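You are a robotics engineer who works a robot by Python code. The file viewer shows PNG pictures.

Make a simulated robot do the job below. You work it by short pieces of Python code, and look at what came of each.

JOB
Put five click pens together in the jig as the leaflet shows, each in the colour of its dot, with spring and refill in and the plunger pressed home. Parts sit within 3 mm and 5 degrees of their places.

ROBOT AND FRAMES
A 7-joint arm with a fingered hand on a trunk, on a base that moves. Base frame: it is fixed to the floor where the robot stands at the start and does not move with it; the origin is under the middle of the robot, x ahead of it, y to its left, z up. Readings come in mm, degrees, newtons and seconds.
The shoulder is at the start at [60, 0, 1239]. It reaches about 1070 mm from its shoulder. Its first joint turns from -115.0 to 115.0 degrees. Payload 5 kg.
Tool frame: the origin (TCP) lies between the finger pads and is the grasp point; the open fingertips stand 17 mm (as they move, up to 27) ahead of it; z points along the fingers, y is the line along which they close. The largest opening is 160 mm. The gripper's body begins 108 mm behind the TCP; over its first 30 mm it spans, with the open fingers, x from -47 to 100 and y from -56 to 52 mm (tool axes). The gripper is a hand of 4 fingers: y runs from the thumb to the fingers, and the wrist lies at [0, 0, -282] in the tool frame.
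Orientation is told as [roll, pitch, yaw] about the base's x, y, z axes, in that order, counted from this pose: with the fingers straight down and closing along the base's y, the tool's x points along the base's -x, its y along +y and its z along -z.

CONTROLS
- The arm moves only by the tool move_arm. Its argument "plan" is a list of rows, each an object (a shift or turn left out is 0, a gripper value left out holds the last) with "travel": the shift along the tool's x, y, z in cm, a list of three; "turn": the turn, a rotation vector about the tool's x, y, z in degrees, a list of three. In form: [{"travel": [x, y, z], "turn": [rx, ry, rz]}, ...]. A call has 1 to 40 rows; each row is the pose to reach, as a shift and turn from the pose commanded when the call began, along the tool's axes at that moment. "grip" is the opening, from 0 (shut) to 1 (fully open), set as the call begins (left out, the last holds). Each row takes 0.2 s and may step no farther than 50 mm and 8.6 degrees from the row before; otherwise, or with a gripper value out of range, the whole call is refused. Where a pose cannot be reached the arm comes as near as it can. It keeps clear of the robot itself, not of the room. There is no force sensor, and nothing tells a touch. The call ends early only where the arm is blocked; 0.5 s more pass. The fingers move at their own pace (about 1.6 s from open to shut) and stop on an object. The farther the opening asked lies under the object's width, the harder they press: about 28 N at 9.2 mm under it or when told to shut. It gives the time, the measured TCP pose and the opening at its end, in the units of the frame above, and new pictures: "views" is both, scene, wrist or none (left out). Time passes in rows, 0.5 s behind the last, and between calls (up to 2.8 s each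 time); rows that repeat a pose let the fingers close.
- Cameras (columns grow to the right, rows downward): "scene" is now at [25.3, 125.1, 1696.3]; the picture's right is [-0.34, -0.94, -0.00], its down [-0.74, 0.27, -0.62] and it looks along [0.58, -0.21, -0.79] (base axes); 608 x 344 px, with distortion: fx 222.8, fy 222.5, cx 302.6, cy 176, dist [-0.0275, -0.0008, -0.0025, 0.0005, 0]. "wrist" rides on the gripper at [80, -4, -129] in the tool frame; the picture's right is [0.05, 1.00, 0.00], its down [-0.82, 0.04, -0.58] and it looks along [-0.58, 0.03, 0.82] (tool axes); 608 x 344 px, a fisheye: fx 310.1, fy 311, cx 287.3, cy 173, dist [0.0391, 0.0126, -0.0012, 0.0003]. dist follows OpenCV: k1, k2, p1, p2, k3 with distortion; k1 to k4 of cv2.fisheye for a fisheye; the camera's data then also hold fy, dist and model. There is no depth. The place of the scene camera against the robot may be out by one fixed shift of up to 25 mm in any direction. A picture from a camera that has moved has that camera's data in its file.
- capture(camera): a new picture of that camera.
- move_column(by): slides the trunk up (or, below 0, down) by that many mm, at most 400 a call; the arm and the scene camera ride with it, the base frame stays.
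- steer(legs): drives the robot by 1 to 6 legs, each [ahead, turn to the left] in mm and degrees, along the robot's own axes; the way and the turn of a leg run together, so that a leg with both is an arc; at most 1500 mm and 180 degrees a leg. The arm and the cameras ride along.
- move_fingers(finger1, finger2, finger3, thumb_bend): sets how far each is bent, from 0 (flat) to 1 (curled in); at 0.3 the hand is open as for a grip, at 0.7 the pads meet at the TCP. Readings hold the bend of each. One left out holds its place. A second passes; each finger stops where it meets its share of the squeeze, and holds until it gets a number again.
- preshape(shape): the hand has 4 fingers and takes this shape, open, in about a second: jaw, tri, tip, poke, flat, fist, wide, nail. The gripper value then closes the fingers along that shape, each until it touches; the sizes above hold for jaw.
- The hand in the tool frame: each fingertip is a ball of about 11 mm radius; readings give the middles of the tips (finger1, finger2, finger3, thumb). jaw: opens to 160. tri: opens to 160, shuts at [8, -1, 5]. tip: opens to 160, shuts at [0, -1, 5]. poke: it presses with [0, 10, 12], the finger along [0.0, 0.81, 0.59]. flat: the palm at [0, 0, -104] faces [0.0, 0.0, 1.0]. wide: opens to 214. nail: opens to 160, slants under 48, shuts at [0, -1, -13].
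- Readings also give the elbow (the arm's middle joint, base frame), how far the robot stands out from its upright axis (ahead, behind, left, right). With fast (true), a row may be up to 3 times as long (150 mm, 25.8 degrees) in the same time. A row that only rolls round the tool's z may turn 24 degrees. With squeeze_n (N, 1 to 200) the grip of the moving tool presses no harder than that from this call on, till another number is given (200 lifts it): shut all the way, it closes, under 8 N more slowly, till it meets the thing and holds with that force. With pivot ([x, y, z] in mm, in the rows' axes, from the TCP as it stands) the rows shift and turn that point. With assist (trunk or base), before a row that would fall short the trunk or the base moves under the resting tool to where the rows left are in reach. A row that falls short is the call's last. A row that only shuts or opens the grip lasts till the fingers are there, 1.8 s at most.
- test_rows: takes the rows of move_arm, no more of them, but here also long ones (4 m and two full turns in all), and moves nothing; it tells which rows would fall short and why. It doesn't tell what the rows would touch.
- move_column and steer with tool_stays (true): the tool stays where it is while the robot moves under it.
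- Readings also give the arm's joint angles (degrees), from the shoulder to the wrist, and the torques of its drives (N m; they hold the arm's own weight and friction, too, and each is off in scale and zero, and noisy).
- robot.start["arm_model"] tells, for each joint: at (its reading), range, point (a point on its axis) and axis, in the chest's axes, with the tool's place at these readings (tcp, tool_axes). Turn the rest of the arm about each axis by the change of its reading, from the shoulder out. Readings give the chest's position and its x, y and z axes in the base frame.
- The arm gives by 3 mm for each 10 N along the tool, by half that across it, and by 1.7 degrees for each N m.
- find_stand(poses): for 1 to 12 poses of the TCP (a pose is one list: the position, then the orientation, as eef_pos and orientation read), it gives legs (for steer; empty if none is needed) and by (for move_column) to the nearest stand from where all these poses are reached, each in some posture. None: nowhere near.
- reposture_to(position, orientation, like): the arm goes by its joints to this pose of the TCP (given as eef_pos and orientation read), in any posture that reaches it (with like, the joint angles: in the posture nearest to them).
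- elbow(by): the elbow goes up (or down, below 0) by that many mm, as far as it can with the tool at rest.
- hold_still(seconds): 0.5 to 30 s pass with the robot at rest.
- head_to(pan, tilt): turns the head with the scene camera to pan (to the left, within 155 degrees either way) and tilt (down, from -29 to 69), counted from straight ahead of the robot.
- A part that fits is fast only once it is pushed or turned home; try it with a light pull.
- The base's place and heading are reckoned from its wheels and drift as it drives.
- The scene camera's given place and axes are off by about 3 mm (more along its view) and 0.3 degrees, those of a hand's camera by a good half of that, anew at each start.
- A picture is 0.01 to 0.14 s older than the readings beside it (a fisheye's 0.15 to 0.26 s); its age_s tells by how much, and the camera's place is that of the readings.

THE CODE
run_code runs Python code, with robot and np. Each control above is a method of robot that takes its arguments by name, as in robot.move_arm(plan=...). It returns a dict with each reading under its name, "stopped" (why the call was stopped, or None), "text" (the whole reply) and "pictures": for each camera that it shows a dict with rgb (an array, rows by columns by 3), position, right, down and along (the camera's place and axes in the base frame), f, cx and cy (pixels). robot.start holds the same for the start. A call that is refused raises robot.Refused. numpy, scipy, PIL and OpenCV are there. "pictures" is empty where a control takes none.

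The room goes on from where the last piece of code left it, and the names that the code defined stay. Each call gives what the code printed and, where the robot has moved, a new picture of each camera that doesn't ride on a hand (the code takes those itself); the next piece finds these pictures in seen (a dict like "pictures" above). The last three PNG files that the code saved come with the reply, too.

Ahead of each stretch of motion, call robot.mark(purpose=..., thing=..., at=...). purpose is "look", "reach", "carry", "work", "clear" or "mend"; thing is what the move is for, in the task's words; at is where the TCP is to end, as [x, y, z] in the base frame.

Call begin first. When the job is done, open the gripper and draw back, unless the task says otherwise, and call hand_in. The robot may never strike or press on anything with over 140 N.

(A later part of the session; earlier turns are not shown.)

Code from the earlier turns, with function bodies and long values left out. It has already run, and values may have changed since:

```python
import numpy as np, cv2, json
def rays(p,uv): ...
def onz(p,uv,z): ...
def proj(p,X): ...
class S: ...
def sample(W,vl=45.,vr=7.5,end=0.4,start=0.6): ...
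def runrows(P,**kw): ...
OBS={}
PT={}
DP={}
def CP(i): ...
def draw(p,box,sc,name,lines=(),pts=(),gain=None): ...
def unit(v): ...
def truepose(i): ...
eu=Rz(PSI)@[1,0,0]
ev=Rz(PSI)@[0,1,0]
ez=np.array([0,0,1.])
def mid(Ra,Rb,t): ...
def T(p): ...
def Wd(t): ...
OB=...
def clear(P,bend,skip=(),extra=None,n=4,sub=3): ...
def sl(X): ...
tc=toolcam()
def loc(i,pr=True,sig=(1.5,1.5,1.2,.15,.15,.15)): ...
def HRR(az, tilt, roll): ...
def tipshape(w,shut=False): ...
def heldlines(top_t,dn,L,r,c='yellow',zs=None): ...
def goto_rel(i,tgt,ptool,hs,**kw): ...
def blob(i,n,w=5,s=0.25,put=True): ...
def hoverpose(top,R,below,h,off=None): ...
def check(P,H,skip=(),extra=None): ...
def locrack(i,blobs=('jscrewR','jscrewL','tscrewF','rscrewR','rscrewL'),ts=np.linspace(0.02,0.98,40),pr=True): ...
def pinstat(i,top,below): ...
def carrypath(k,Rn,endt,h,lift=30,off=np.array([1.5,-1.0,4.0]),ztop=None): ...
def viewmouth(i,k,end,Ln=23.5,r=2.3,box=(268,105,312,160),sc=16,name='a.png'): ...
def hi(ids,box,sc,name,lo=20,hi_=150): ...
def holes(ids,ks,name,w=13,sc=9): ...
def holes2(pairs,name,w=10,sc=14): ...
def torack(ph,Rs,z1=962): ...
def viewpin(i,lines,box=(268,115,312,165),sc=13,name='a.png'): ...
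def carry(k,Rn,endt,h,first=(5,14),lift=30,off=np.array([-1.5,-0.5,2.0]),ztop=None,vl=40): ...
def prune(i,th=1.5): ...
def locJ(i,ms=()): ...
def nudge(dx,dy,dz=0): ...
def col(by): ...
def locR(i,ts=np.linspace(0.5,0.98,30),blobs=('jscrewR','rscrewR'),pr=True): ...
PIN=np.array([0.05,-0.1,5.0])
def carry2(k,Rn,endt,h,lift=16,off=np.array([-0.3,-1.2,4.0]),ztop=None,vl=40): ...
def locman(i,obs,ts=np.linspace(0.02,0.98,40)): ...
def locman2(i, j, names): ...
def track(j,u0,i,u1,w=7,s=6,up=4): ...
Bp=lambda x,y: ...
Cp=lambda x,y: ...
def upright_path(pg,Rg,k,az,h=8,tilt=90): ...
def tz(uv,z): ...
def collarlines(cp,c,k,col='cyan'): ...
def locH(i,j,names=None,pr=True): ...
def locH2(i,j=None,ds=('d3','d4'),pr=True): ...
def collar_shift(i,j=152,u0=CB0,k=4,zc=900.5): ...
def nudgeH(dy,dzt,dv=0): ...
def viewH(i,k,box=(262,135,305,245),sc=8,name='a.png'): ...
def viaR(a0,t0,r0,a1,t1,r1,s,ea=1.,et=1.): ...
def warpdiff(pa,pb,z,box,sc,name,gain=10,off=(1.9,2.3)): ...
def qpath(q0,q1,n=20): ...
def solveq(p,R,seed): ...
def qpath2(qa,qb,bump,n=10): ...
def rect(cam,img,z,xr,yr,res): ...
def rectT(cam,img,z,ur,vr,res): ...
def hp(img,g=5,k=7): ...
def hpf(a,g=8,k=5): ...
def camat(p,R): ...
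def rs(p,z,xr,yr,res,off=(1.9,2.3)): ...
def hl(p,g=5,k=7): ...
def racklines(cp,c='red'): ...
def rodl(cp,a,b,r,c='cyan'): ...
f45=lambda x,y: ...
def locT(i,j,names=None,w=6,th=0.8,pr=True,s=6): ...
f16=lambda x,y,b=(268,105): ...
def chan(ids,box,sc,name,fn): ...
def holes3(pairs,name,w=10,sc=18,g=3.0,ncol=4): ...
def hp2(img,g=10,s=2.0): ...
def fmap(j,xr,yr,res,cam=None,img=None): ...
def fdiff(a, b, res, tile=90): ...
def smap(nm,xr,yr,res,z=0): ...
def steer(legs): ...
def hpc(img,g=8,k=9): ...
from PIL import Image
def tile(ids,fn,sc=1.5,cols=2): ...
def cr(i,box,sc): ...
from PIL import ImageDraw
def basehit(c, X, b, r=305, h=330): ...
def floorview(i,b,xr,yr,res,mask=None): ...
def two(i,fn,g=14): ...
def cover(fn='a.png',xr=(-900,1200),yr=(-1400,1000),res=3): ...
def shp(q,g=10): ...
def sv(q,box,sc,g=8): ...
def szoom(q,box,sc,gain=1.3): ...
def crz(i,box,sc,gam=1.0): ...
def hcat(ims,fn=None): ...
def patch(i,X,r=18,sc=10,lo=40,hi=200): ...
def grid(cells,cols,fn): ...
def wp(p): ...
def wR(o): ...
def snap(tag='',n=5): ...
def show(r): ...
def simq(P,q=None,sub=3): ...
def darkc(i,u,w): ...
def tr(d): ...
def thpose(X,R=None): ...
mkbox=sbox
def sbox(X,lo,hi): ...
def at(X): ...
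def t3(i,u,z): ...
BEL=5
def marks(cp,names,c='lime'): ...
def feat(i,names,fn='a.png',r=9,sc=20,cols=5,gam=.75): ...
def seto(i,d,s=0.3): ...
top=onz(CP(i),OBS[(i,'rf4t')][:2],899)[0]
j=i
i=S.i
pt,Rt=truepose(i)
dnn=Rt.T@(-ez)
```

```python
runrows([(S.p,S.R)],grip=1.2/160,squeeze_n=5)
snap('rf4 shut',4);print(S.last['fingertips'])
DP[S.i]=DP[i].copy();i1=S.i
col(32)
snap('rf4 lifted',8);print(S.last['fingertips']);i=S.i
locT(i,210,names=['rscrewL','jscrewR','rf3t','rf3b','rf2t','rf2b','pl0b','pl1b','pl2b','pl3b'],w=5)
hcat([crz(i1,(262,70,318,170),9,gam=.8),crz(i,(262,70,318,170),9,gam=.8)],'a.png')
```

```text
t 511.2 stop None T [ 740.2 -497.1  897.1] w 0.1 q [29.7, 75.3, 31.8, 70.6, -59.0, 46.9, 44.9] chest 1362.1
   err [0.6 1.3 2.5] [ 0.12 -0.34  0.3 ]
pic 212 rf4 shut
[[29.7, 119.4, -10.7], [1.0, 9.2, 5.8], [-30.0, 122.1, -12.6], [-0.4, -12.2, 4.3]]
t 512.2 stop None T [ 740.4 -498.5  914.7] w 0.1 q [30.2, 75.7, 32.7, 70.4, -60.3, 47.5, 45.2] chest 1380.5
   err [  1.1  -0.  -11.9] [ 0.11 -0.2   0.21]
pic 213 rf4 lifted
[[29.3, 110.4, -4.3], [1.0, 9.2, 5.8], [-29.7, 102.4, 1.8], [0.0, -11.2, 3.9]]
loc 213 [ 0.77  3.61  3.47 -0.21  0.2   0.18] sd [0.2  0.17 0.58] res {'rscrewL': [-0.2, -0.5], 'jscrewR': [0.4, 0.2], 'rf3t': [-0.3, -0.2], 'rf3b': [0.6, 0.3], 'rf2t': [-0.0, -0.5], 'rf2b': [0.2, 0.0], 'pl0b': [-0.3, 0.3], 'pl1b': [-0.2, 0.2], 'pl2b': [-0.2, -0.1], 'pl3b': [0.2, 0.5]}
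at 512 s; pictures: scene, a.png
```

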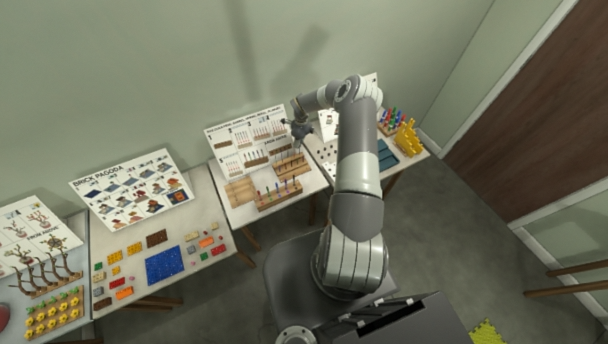

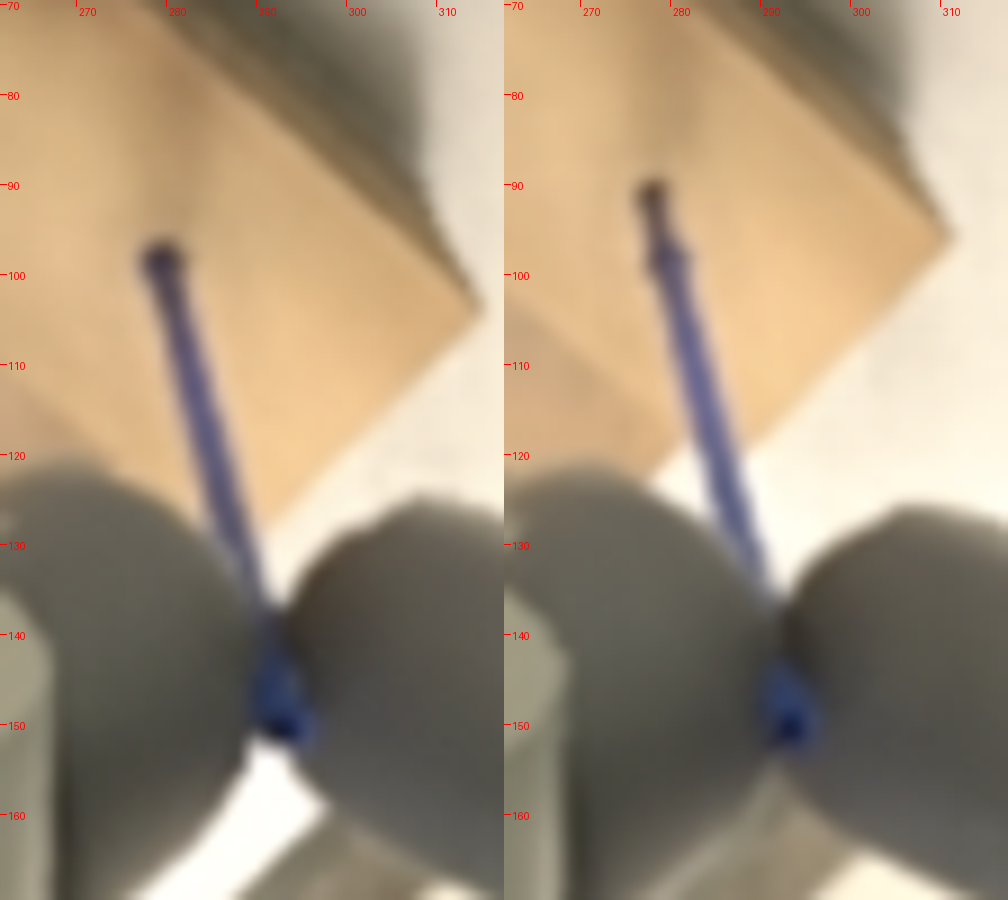

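```python
S.p=S.p-ez*13.6
def col(by):
    z0=S.last['chest position'][2];r=robot.move_column(by=by);dz=r['chest position'][2]-z0
    S.p=S.p+ez*(by if abs(dz-by)<2.5 else dz);S.last=r;show(r)
    if r['stopped']: print(r['text'])
    return r
runrows([(S.p+ez*7,S.R),(S.p+ez*18,S.R),(S.p+ez*28,S.R)])
snap('rf4 out',8);print(S.last['fingertips']);i=S.i
locT(i,213,names=['rscrewL','jscrewR','rf3t','rf3b','rf2t','rf2b','pl0b','pl1b','pl2b','pl3b'],w=5)
hcat([crz(i,(262,70,318,170),9,gam=.8),crz(i,(266,72,292,112),22,gam=.8)],'a.png')
```

```text
t 513.2 stop None T [ 738.1 -496.9  942.3] w 0.1 q [30.8, 72.3, 33.1, 73.0, -59.5, 48.3, 45.0] chest 1380.5
   err [-1.5  1.1  1.3] [ 0.12 -0.34  0.2 ]
pic 214 rf4 out
[[30.0, 104.3, 0.4], [1.0, 9.2, 5.8], [-30.2, 100.8, 2.3], [0.0, -11.2, 3.9]]
loc 214 [ 2.48  1.48  0.15 -0.4   0.01  0.17] sd [0.22 0.24 0.59] res {'rscrewL': [0.0, -0.5], 'jscrewR': [0.3, 0.0], 'rf3t': [-0.0, -0.3], 'rf3b': [0.6, 0.2], 'rf2t': [-0.3, -0.5], 'rf2b': [0.1, 0.3], 'pl0b': [-0.3, 0.3], 'pl1b': [-0.2, 0.3], 'pl2b': [0.0, -0.0], 'pl3b': [0.1, 0.2]}
at 513 s; pictures: scene, a.png
```

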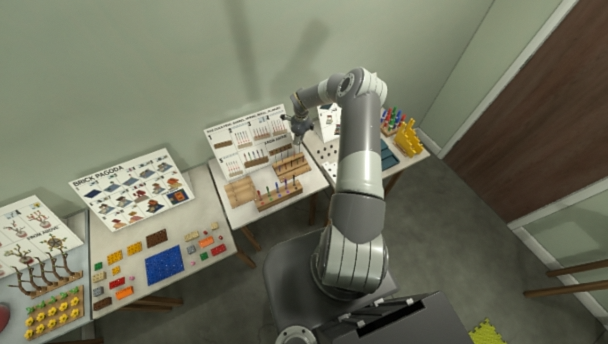

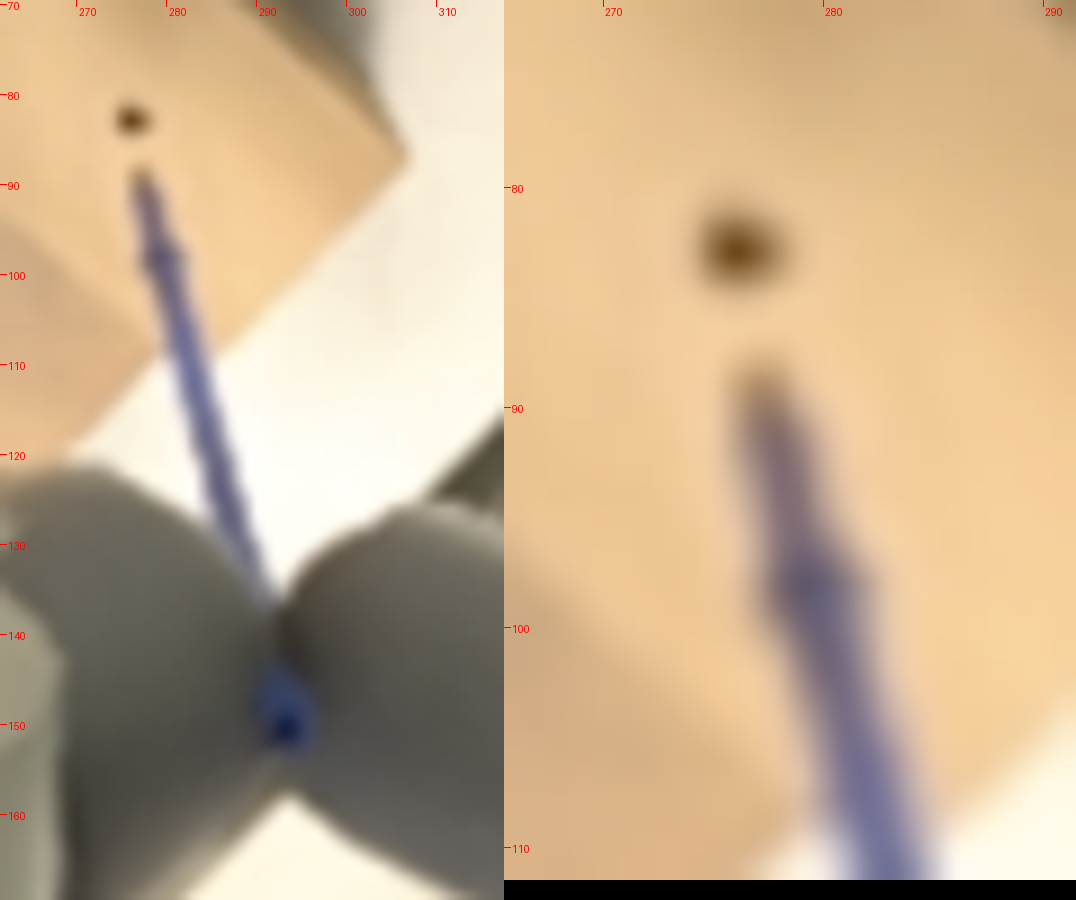

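```python
def tray_(uv): return tc['position'],rays(tc,[uv])[0]
def closest(o1,d1,o2,d2):
    t=np.linalg.lstsq(np.c_[d1,-d2],o2-o1,rcond=None)[0];return o1+d1*t[0],o2+d2*t[1]
for j,dpz in ((211,0),(212,0)):
    pt,Rt=truepose(j)
    colw=onz(CP(j),(279.4,98.2),817)[0];topw=onz(CP(j),(292.8,150.3),899)[0]
    a=Rt.T@(topw-pt);b=Rt.T@(colw-pt);d=unit(b-a)
    for uv in ((277,88.3),(277,87.5)):
        X,Y=closest(a,d,*tray_(uv));print(j,'top',a.round(1),'collar',b.round(1),'tip',X.round(1),'len',np.linalg.norm(X-a).round(1),'miss',np.linalg.norm(X-Y).round(2))
print('hole seen at',T(onz(CP(214),(276.2,82.8),816)[0]).round(1),T(PT['rf4b']).round(1))
```

```text
211 top [0.6 1.1 0.9] collar [-4.2 -7.3 82.3] tip [ -5.7  -9.9 107.6] len 107.5 miss 0.13
211 top [0.6 1.1 0.9] collar [-4.2 -7.3 82.3] tip [ -5.9 -10.1 109.8] len 109.7 miss 0.3
212 top [0.6 1.1 1. ] collar [-4.3 -7.3 82.4] tip [ -5.8  -9.9 107.7] len 107.5 miss 0.13
212 top [0.6 1.1 1. ] collar [-4.3 -7.3 82.4] tip [ -5.9 -10.1 109.9] len 109.7 miss 0.3
hole seen at [ 742.1 -494.8  816. ] [ 742.6 -494.8  816.1]
at 513 s; pictures: none, as the robot has not moved
```

```python
c=CP(205);o=c['position']
for uv in ((570,12),(457,0)):
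    d=rays(c,[uv])[0];t=(692-T(o)[0])/(d@eu);print('sign top',T(o+d*t).round())
TIP=np.array([-5.8,-10,108.5]);RTOP=np.array([.6,1.1,1.])
def rodx(a,b,r,n=14): return np.array([[*(a+(b-a)*t),r] for t in np.linspace(0,1,n)])
OB.pop('rf4')
pt,Rt=truepose(214);offc=pt-S.p;print(offc)
SC=Wd([580.6,-692.5,784.2]);nd=-0.991*eu-0.132*ev
Rp=HRR(62,4,-4.4)
def tipat(X,R): return X-R@TIP-offc
pe=tipat(SC-8.5*nd+ez*8,Rp)
W=[(tipat(Wd([738,-530,845]),S.R),S.R),(tipat(Wd([680,-610,845]),mid(S.R,Rp,.5)),mid(S.R,Rp,.5)),(tipat(Wd([598,-684,828]),Rp),Rp),(pe+ez*14,Rp),(pe,Rp)]
P=sample(W,vl=36,vr=6,end=.25,start=.5)
check(P,tipshape(3,True),extra=rodx(RTOP,TIP,1.6));clear(P,tipshape(3,True))
```

```text
sign top [ 692. -980.  870.]
sign top [ 692. -844.  867.]
[ 1.12  2.03 -0.04]
q range [ 32.  70.  34.  71. -61.  44.  13.] [ 56.  75.  36.  80. -59.  51.  42.] max step [3.9 1.8 0.6 2.3 0.5 1.5 5.1]
10 rows; nearest: [(9.4, 'railB', 'part', 9), (11.1, 'ntable', 'part', 9), (17.1, 'spine', 'part', 9), (20.4, 'rack3', 'part', 0)]
every row is in reach
10 rows; nearest: [(20.4, 'sign', 'f3tip', 9), (37.2, 'leaflet', 'f1tip', 0), (42.8, 'teal3', 'f3tip', 9), (45.0, 'rf3', 'thtip', 0)]
at 513 s; pictures: scene
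```

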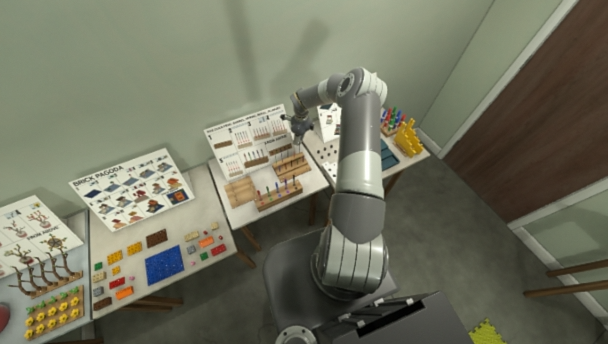

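```python
OB['sign']=mkbox(675,705,-785,-1000,782,872)
robot.mark(purpose='mend',thing='lost spring',at=list(np.round(pe)))
runrows(P);S.last=robot.hold_still(seconds=0.5)
snap('pusher behind spring',10);i=S.i;DP[i]=DP[214].copy();print(S.last['fingertips'])
PT['screwN']=Wd([541.3,-666.1,786]);PT['p2sB']=Wd([600.9,-640.6,799.5]);PT['p2b']=Wd([561,-641.9,799.5]);PT['p1b']=Wd([585.3,-601.2,799.5]);PT['p1c']=Wd([540.6,-602.7,799.5])
NN=['p3c','p3b','p3f','p3sB','screwN','p2sB','p2b','p1b','p1c']
_=draw(S.pics[i],(0,0,608,344),3,'a.png',pts=marks(CP(i),NN)+[(proj(CP(i),SC),'red')])
feat(i,NN,'b.png',r=16,sc=11)
```

```text
t 515.6 stop None T [ 590.7 -695.6  903.2] w 0.1 q [55.4, 74.8, 34.2, 77.2, -60.5, 44.4, 13.9] chest 1380.1
   err [3.  0.5 1.9] [ 0.06  0.09 -0.18]
pic 215 pusher behind spring
[[30.0, 104.3, 0.4], [1.0, 9.2, 5.8], [-30.2, 100.8, 2.3], [0.0, -11.2, 3.9]]
at 516 s; pictures: scene, a.png, b.png
```

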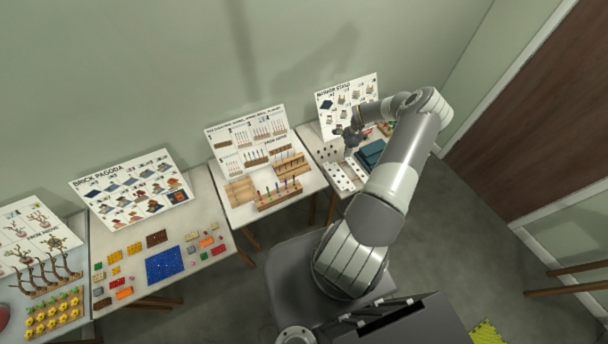

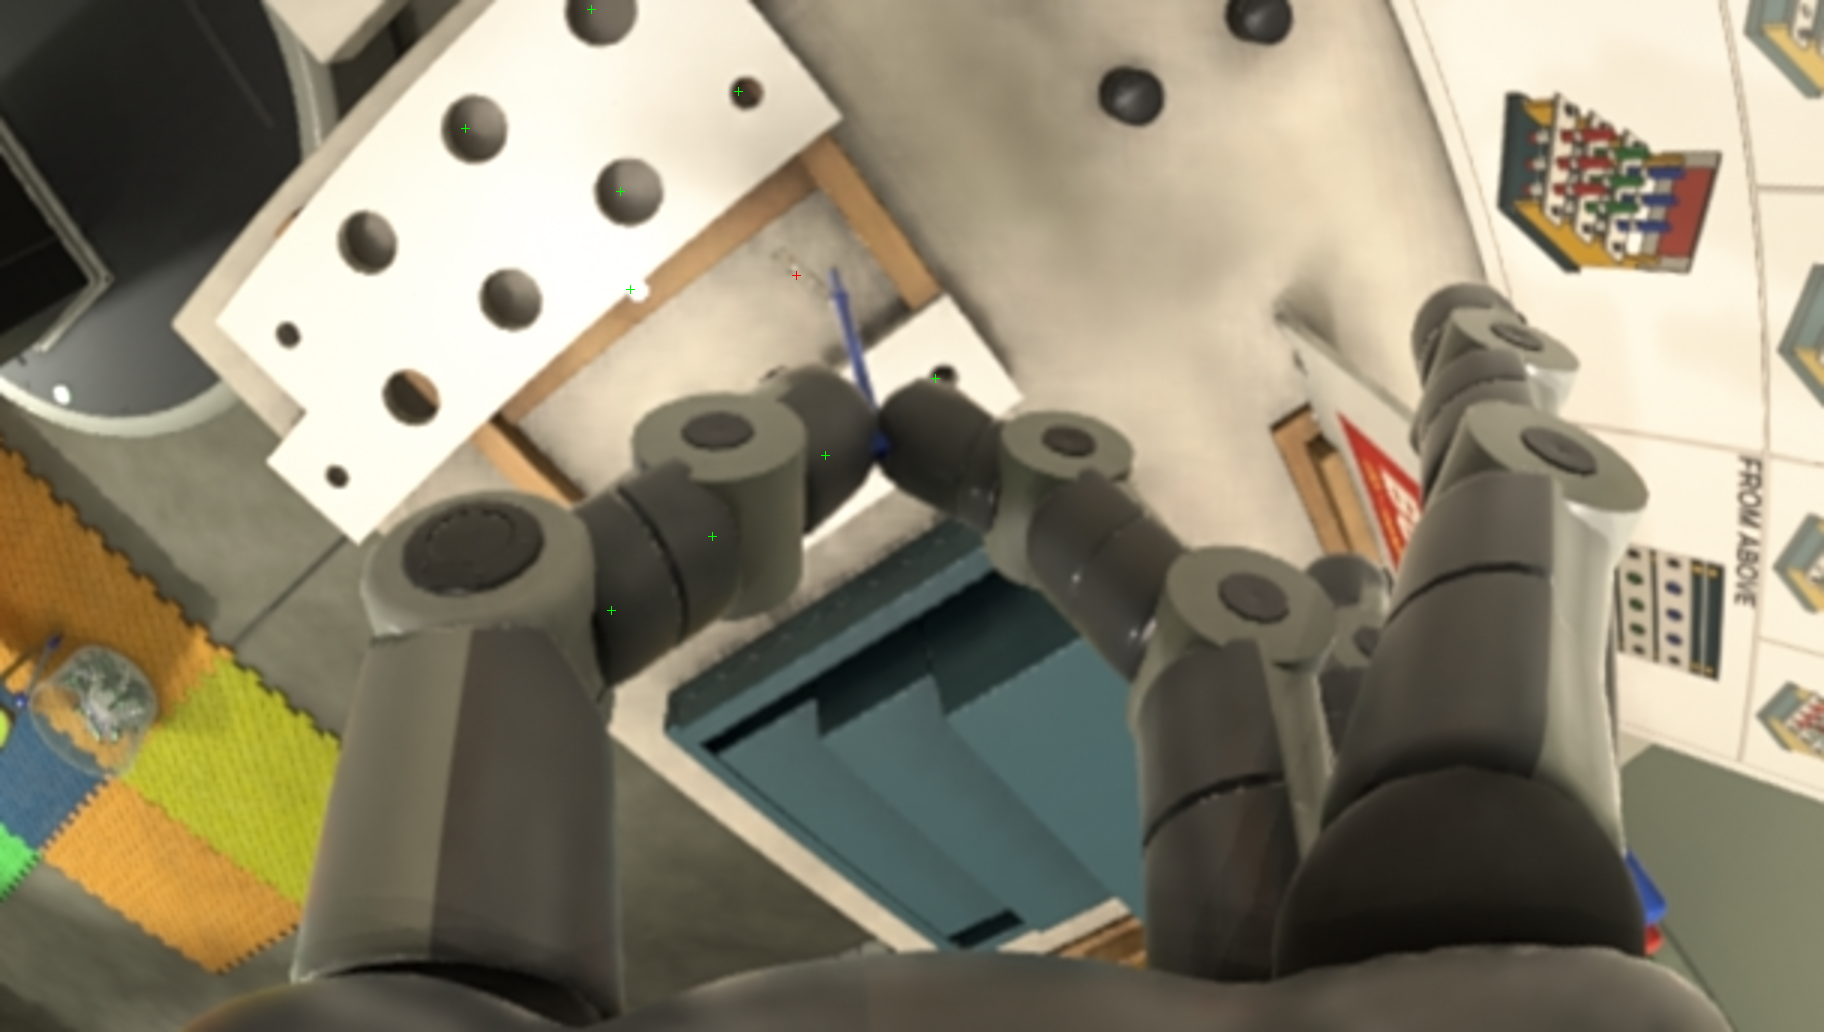

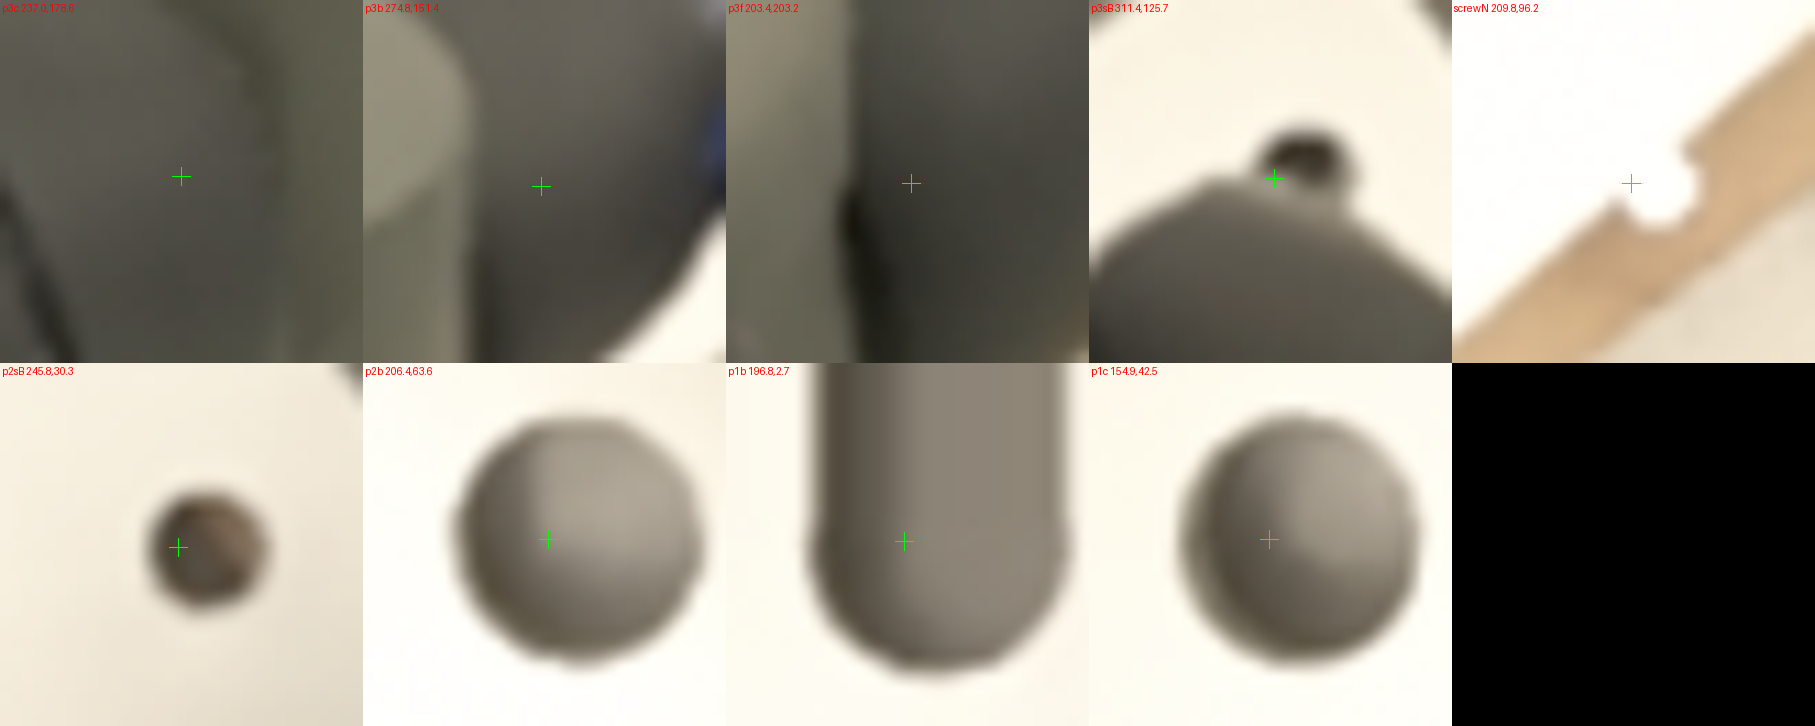

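```python
seto(i,dict(p2sB=(2.6,.35),p2b=(2.8,.1),p1c=(2.8,0),p1b=(3.2,0),p3sB=(2.7,0),screwN=(2.4,.3)))
loc(i,sig=(3,3,1.5,.2,.2,.25))
pt,Rt=truepose(i);print('tip',T(pt+Rt@TIP).round(1))
def hi2(i,box,sc,g=4,s=6):
    a=S.pics[i]['rgb'].astype(np.float32);b=cv2.GaussianBlur(a,(0,0),s);d=np.clip(128+(a-b)*g,0,255).astype(np.uint8)
    keep=S.pics[i]['rgb'];S.pics[i]['rgb']=d;im=crz(i,box,sc);S.pics[i]['rgb']=keep;return im
hcat([crz(i,(245,55,305,115),15),hi2(i,(245,55,305,115),15)],'a.png')
hcat([crz(209,(135,0,200,50),14),crz(210,(280,250,345,300),14)],'b.png')
```

```text
loc 215 [ 0.48  1.8   0.27  0.02 -0.05  0.07] sd [0.39 0.39 0.49] res {'p2sB': [0.2, -0.2], 'p2b': [-0.0, -0.0], 'p1c': [0.0, 0.0], 'p1b': [-0.3, 0.1], 'p3sB': [-0.1, 0.2], 'screwN': [0.2, -0.1]}
tip [ 590.5 -691.2  796.7]
at 516 s; pictures: a.png, b.png
```

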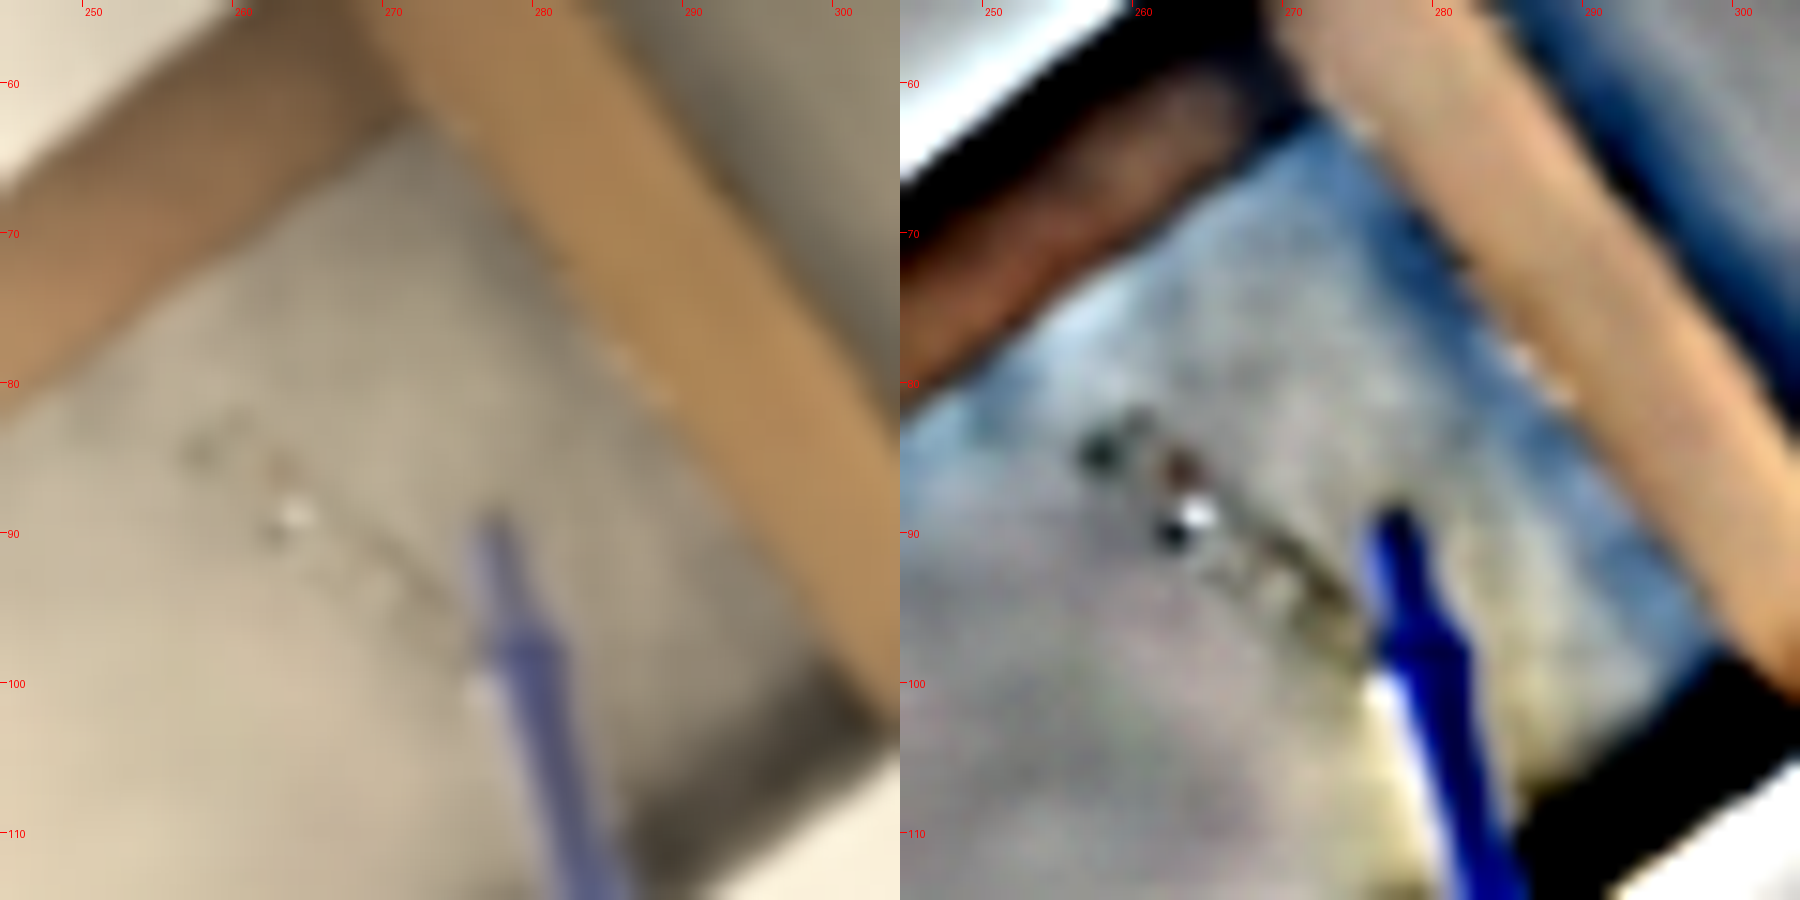

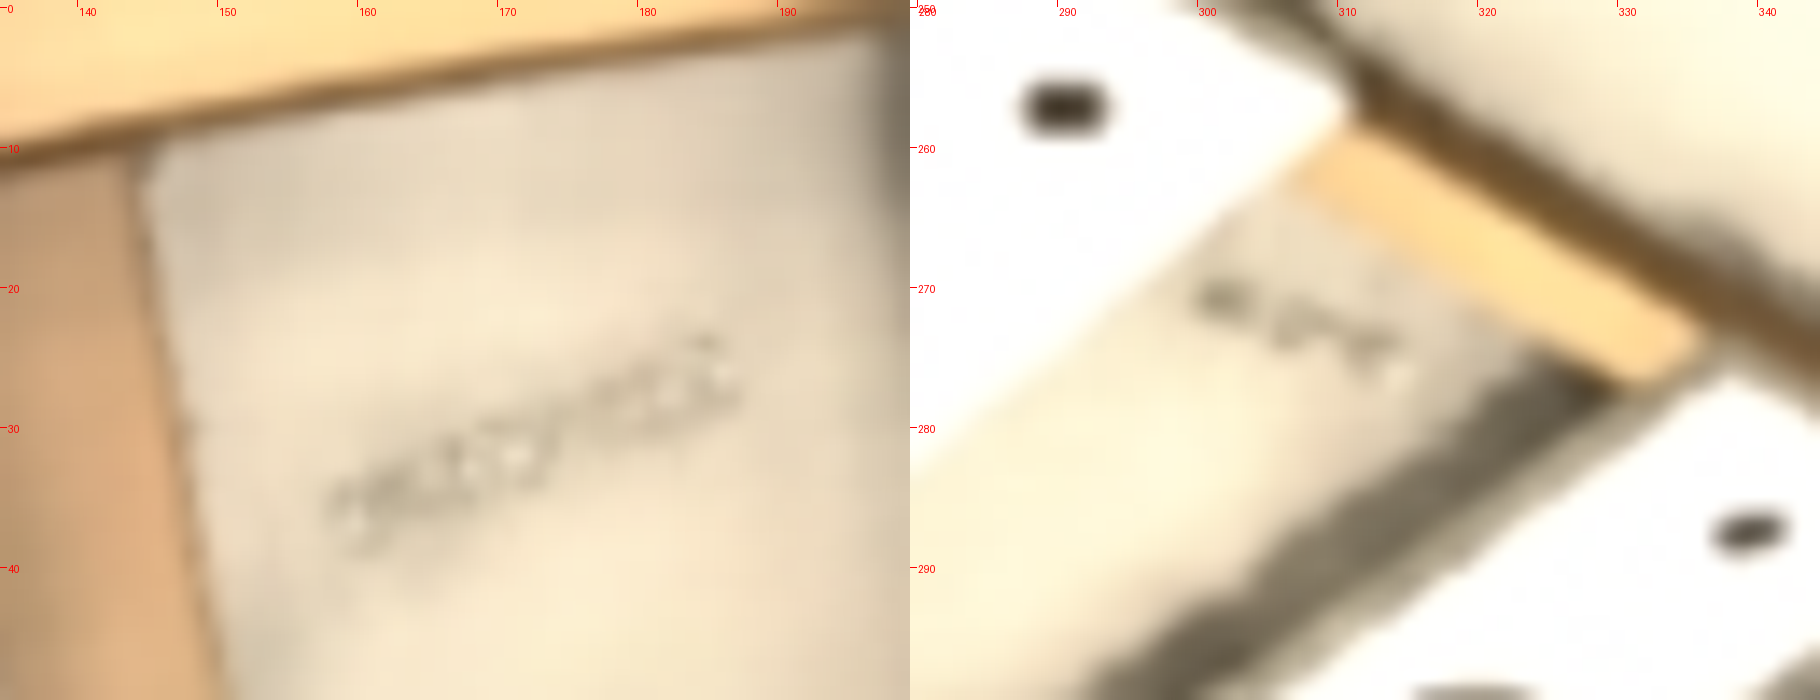

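```python
print('p2sB',tr({209:(97.3,16.3),210:(290.4,257.1),215:(248.4,30.6)}))
print('p3sB',tr({208:(216,17.7),210:(339.5,287.6),215:(314.1,125.7)}))
print('spring c',tr({209:(172.3,31.3),210:(307.3,273.2),215:(268.3,92)}))
print('spring L',tr({209:(158.3,36.7),210:(300,270.7),215:(258.5,83.3)}))
print('spring R',tr({209:(186.3,26),210:(315,275.5),208:(165,52)}))
print('rail top f',T(onz(CP(210),(318,269.5),795)[0]),T(onz(CP(215),(288,80.5),795)[0]),T(onz(CP(209),(170,4.3),795)[0]))
```

```text
p2sB (array([ 600.9, -640.7,  799.7]), [0.09, 0.24, 0.17])
p3sB (array([ 597.1, -736.4,  800.2]), [0.46, 0.77, 0.37])
spring c (array([ 581.1, -692.6,  785. ]), [0.47, 0.34, 0.13])
spring L (array([ 578.9, -681.4,  784.8]), [0.34, 0.03, 0.32])
spring R (array([ 583. , -704.3,  784.7]), [0.65, 1.47, 1.18])
rail top f [ 602.43 -689.3   795.  ] [ 601.33 -691.98  795.  ] [ 600.03 -692.67  795.  ]
at 516 s; pictures: none, as the robot has not moved
```

```python
col(-14.5)
snap('pusher down',10);j=i;i=S.i;print(S.last['fingertips'])
locT(i,j,names=['p2sB','p2b','p1c','screwN','p3sB'],w=12,th=.7)
pt,Rt=truepose(i);print('tip',T(pt+Rt@TIP).round(1))
print('top',track(j,(292.8,150),i,(292.8,150),w=5,s=4),'collar',track(j,(279.6,98.3),i,(279.6,98.3),w=4,s=3))
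hcat([crz(j,(250,65,305,160),10),crz(i,(250,65,305,160),10),hi2(i,(250,65,305,160),10)],'a.png')
```

```text
t 517.0 stop None T [ 588.3 -694.9  889.2] w 0.1 q [55.7, 74.7, 34.6, 77.5, -61.3, 44.6, 13.8] chest 1363.4
   err [0.5 0.8 2.4] [-0.12 -0.04  0.41]
pic 216 pusher down
[[30.0, 104.3, 0.4], [1.0, 9.2, 5.8], [-30.2, 100.8, 2.3], [0.0, -11.2, 3.9]]
loc 216 [ 3.04  2.89  1.02  0.08 -0.03 -0.02] sd [0.33 0.29 0.77] res {'p2sB': [0.2, 0.0], 'p2b': [-0.0, 0.1], 'p1c': [-0.4, -0.1], 'screwN': [0.2, -0.2]}
tip [ 590.6 -690.9  782.1]
top (array([292.8, 150. ]), np.float32(0.9452794)) collar (array([279.1 ,  99.05]), np.float32(0.91260976))
at 517 s; pictures: scene, a.png
```

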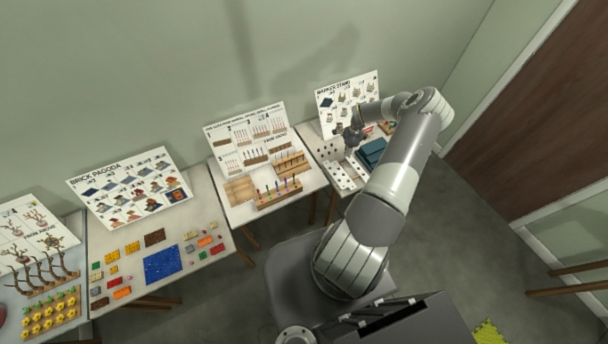

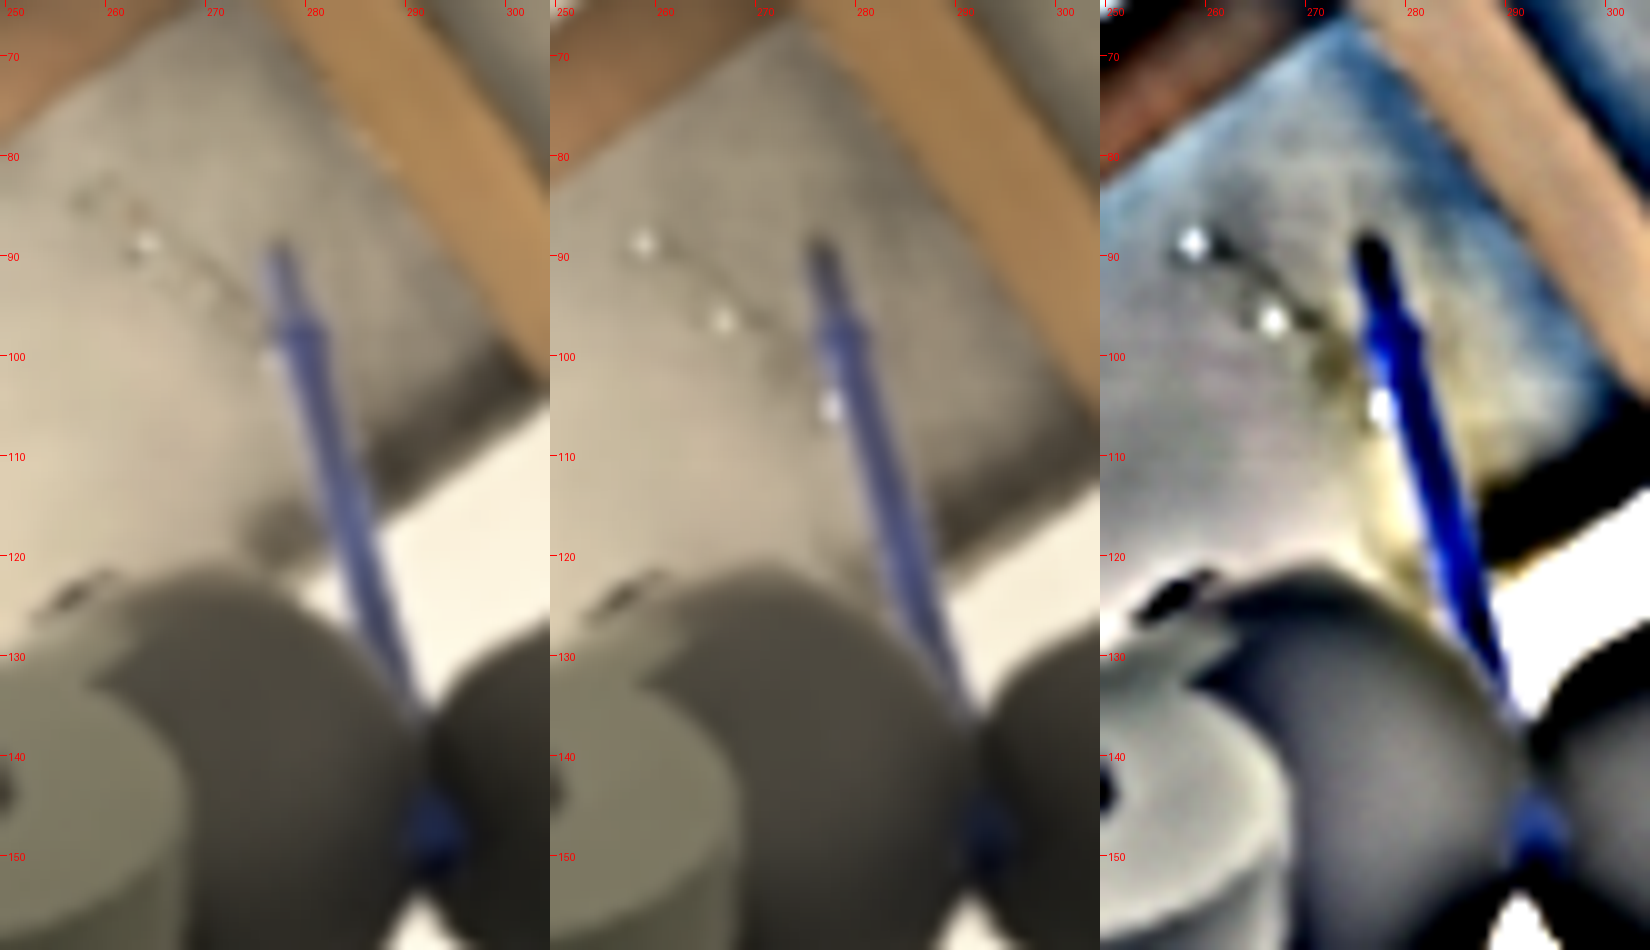

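```python
p0=S.p+ez*1.3
robot.mark(purpose='mend',thing='lost spring',at=list(np.round(p0+nd*54)))
runrows([(p0+nd*s,S.R) for s in (1,4,7,10,14,18,22,25,27)])
snap('spring pushed 1',10);j=i;i=S.i;print(S.last['fingertips'])
locT(i,j,names=['p2sB','p2b','p1c','screwN'],w=12,th=.7)
pt,Rt=truepose(i);print('tip',T(pt+Rt@TIP).round(1))
hcat([crz(i,(235,65,305,160),10),hi2(i,(235,65,305,160),10)],'a.png')
```

```text
t 519.0 stop None T [ 562.4 -699.4  891.4] w 0.1 q [58.2, 72.7, 33.8, 82.0, -61.1, 42.0, 14.5] chest 1363.3
   err [ 1.5 -0.   3.3] [-0.07  0.05  0.41]
pic 217 spring pushed 1
[[30.0, 104.3, 0.4], [1.0, 9.2, 5.8], [-30.2, 100.8, 2.3], [0.0, -11.2, 3.9]]
loc 217 [ 4.51  0.78  1.74  0.04 -0.04  0.05] sd [0.39 0.3  1.03] res {'p2b': [0.1, -0.0], 'p1c': [-0.5, -0.1], 'screwN': [0.4, 0.0]}
tip [ 565.7 -695.1  783.9]
at 519 s; pictures: scene, a.png
```

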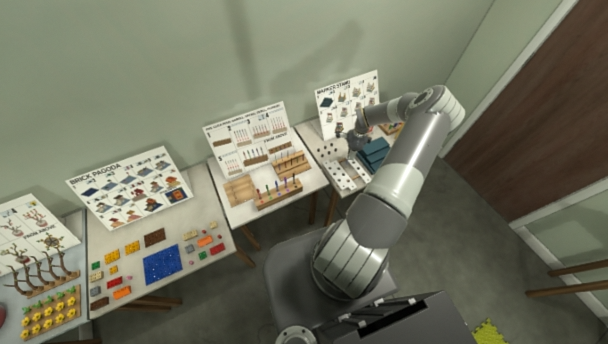

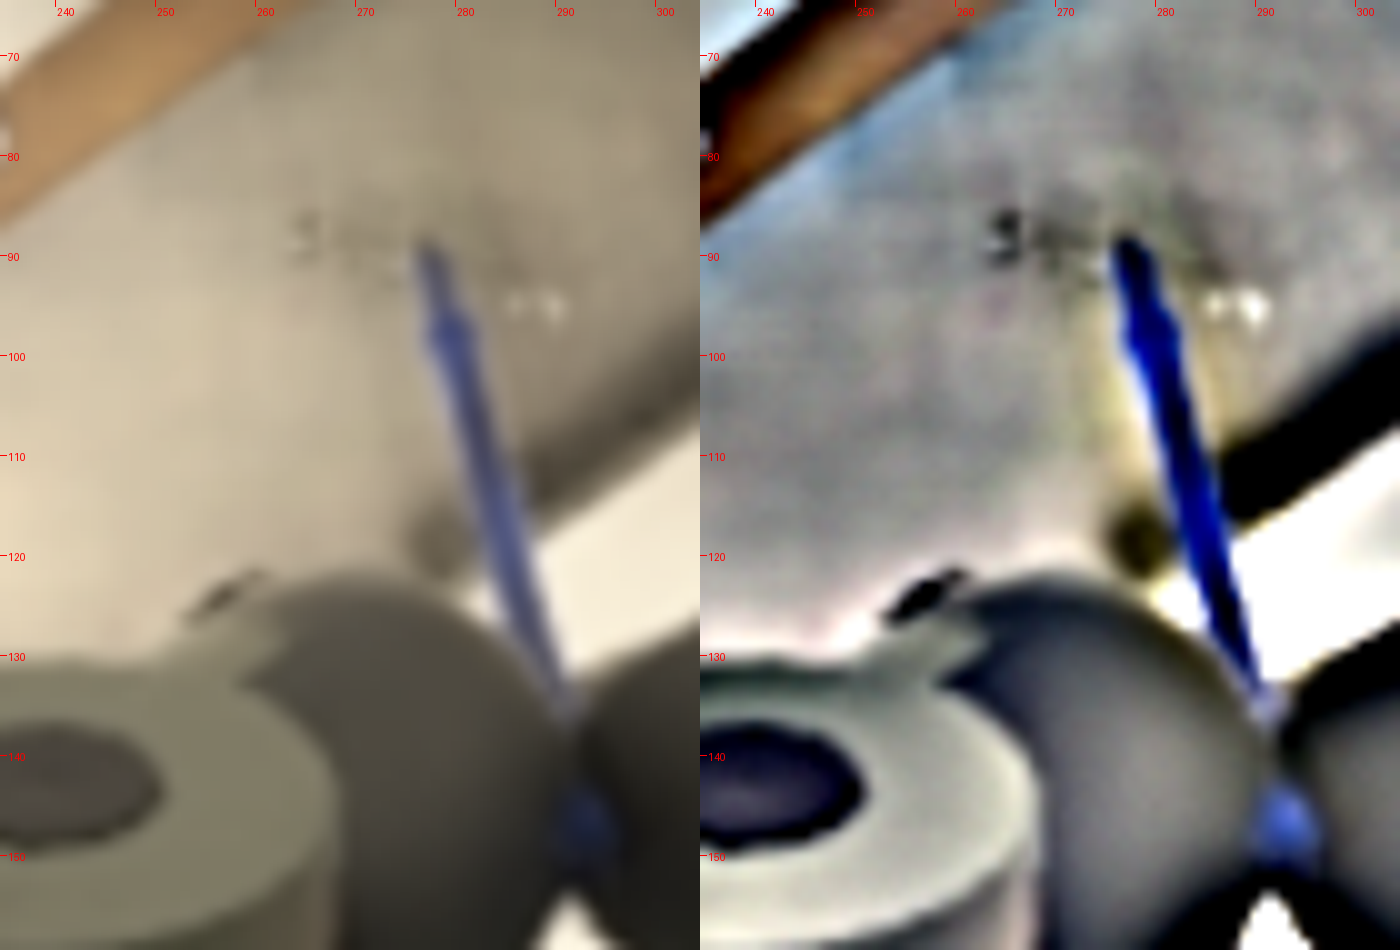

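```python
def spr(i,a,b,z=784.5):
    A=T(onz(CP(i),a,z)[0]);B=T(onz(CP(i),b,z)[0]);print('L',A.round(1),'R',B.round(1),'c',((A+B)/2).round(1),'len',np.linalg.norm(A-B).round(1),'angle from v',np.degrees(np.arctan2(B[0]-A[0],A[1]-B[1])).round(1));return A,B
A,B=spr(i,(263.8,88.3),(290.8,95.3))
print('tip',T(onz(CP(i),(277.3,88.5),783.5)[0]).round(1))
```

```text
L [ 557.2 -688.8  784.5] R [ 571.4 -706.8  784.5] c [ 564.3 -697.8  784.5] len 22.9 angle from v 38.2
tip [ 565.8 -695.8  783.5]
at 519 s; pictures: none, as the robot has not moved
```

```python
def pushsim(c,th,path,c2=35.,mu=0.7,r=3.0):
    c=np.array(c,float);th=np.radians(th);out=[]
    for a,b in zip(path[:-1],path[1:]):
        a=np.array(a,float);b=np.array(b,float);n=int(np.linalg.norm(b-a)/0.05)+1;dv=(b-a)/n
        for k in range(n):
            p=a+dv*(k+1);t=np.array([np.sin(th),-np.cos(th)]);nn=np.array([-np.cos(th),-np.sin(th)])
            e=(p-c)@t;g=-(p-c)@nn-r
            if g>=0 or abs(e)>12 or g<-1.5: continue
            rc=t*e-nn*2.2;pr=np.array([-rc[1],rc[0]]);M=np.eye(2)+np.outer(pr,pr)/c2
            f=np.linalg.solve(M,dv-nn*(dv@nn)+nn*(-g))
            if abs(f@t)>mu*(f@nn): d=nn+np.sign(f@t)*mu*t;f=d*(-g)/(nn@M@d)
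            c=c+f;th+=pr@f/c2
        out.append((c.round(1).tolist(),round(float(np.degrees(th)),0)))
    return out
print('first push',[pushsim((580.8,-692.5),7.6,[(590.6,-690.9+e),(565.8,-694.3+e)]) for e in (0,.3,.6)])
for v in (-698.3,-699,-699.7,-700.4):
    print(v,pushsim((564.3,-697.8),38,[(572,v),(560,v),(554,v),(548,v),(542,v)]))
```

```text
first push [[([563.0, -695.3], 17.0)], [([563.3, -695.6], 28.0)], [([563.7, -695.9], 37.0)]]
-698.3 [([556.2, -697.5], 27.0), ([550.5, -697.0], 17.0), ([544.9, -696.4], 3.0), ([539.5, -695.8], -13.0)]
-699 [([556.2, -697.1], 18.0), ([551.0, -696.3], 1.0), ([546.1, -695.6], -21.0), ([541.4, -695.3], -44.0)]
-699.7 [([556.4, -696.7], 11.0), ([551.8, -695.9], -12.0), ([547.4, -695.6], -38.0), ([544.3, -694.8], -59.0)]
-700.4 [([556.7, -696.5], 4.0), ([552.7, -695.8], -22.0), ([549.0, -695.5], -48.0), ([547.1, -694.8], -66.0)]
at 519 s; pictures: none, as the robot has not moved
```

```python
tipT=np.array([565.8,-695.8])
def tp(u,v,dz=0): return (S.p+(u-tipT[0])*eu+(v-tipT[1])*ev+ez*dz,S.R)
runrows([tp(570,-696.5),tp(573,-699),tp(570,-699),tp(566,-699),tp(562,-699),tp(558,-699),tp(554,-699),tp(552,-699)])
snap('spring pushed 2',10);j=i;i=S.i
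locT(i,j,names=['p2sB','p2b','p1c','screwN'],w=12,th=.7)
print('tip',T(onz(CP(i),(277.3,88.5),783.5)[0]).round(1))
hcat([crz(i,(235,65,305,160),10),hi2(i,(235,65,305,160),10)],'a.png')
```

```text
t 521.2 stop None T [ 549.8 -702.8  889.6] w 0.1 q [59.3, 72.1, 33.2, 83.6, -60.8, 40.8, 14.5] chest 1363.3
   err [2.6 0.1 1.5] [-0.07  0.05  0.41]
pic 218 spring pushed 2
Traceback (most recent call last):
  File "code447", line 5, in <module>
    locT(i,j,names=['p2sB','p2b','p1c','screwN'],w=12,th=.7)
    ~~~~^^^^^^^^^^^^^^^^^^^^^^^^^^^^^^^^^^^^^^^^^^^^^^^^^^^^
  File "code327", line 6, in locT
    u0=np.array(OBS[(j,n)][:2]);u1=u0+proj(CP(i),PT[n])[0]-proj(CP(j),PT[n])[0]
                ~~~^^^^^^^
KeyError: (217, 'p2sB')
at 521 s; pictures: scene
```

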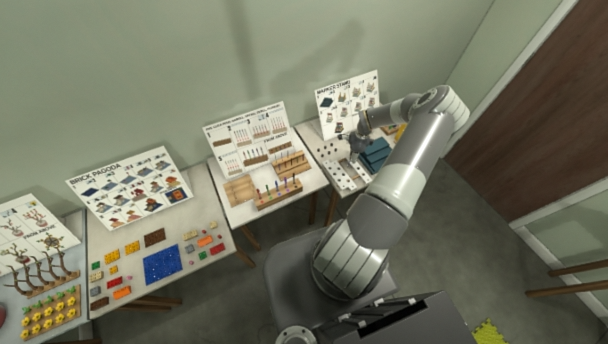

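```python
PT['p2c']=onz(CP(215),(170,99.3),799.5)[0];PT['p1f']=onz(CP(215),(122,80.3),799.5)[0];PT['p2f']=onz(CP(215),(136.7,131.7),799.5)[0]
for n in ('p2c','p1f','p2f'): OBS[(215,n)]=(*proj(CP(215),PT[n])[0],0.3)
def locN(i,j=215):
    prev=DP[max(k for k in DP if k<i)].copy();DP[i]=prev
    for n in ['p2sB','p2b','p1c','screwN','p2c','p1f','p2f']:
        u0=np.array(OBS[(j,n)][:2]);u1=proj(CP(i),PT[n])[0];w=13 if n not in ('p2sB','screwN') else 7
        if not(w+2<u1[0]<606-w and w+2<u1[1]<342-w): continue
        u,sc=track(j,u0,i,u1,w=w,s=5)
        if sc>.7: OBS[(i,n)]=(u[0],u[1],0.35)
    loc(i,False,sig=(4,4,1.5,.2,.2,.25));prune(i,1.5);loc(i,sig=(4,4,1.5,.2,.2,.25))
locN(i)
print('tip',T(onz(CP(i),(277.3,88.5),783.5)[0]).round(1),T(truepose(i)[0]+truepose(i)[1]@TIP).round(1))
hcat([crz(i,(235,65,305,160),10),hi2(i,(235,65,305,160),10)],'a.png')
```

```text
loc 218 [ 1.41  1.87  2.13  0.03  0.03 -0.21] sd [0.41 0.38 0.79] res {'p2b': [0.2, -0.1], 'screwN': [-0.0, 0.4], 'p2c': [0.1, -0.1], 'p1f': [-0.3, 0.0], 'p2f': [-0.1, -0.2]}
tip [ 550.9 -697.4  783.5] [ 550.5 -697.3  781.9]
at 521 s; pictures: a.png
```

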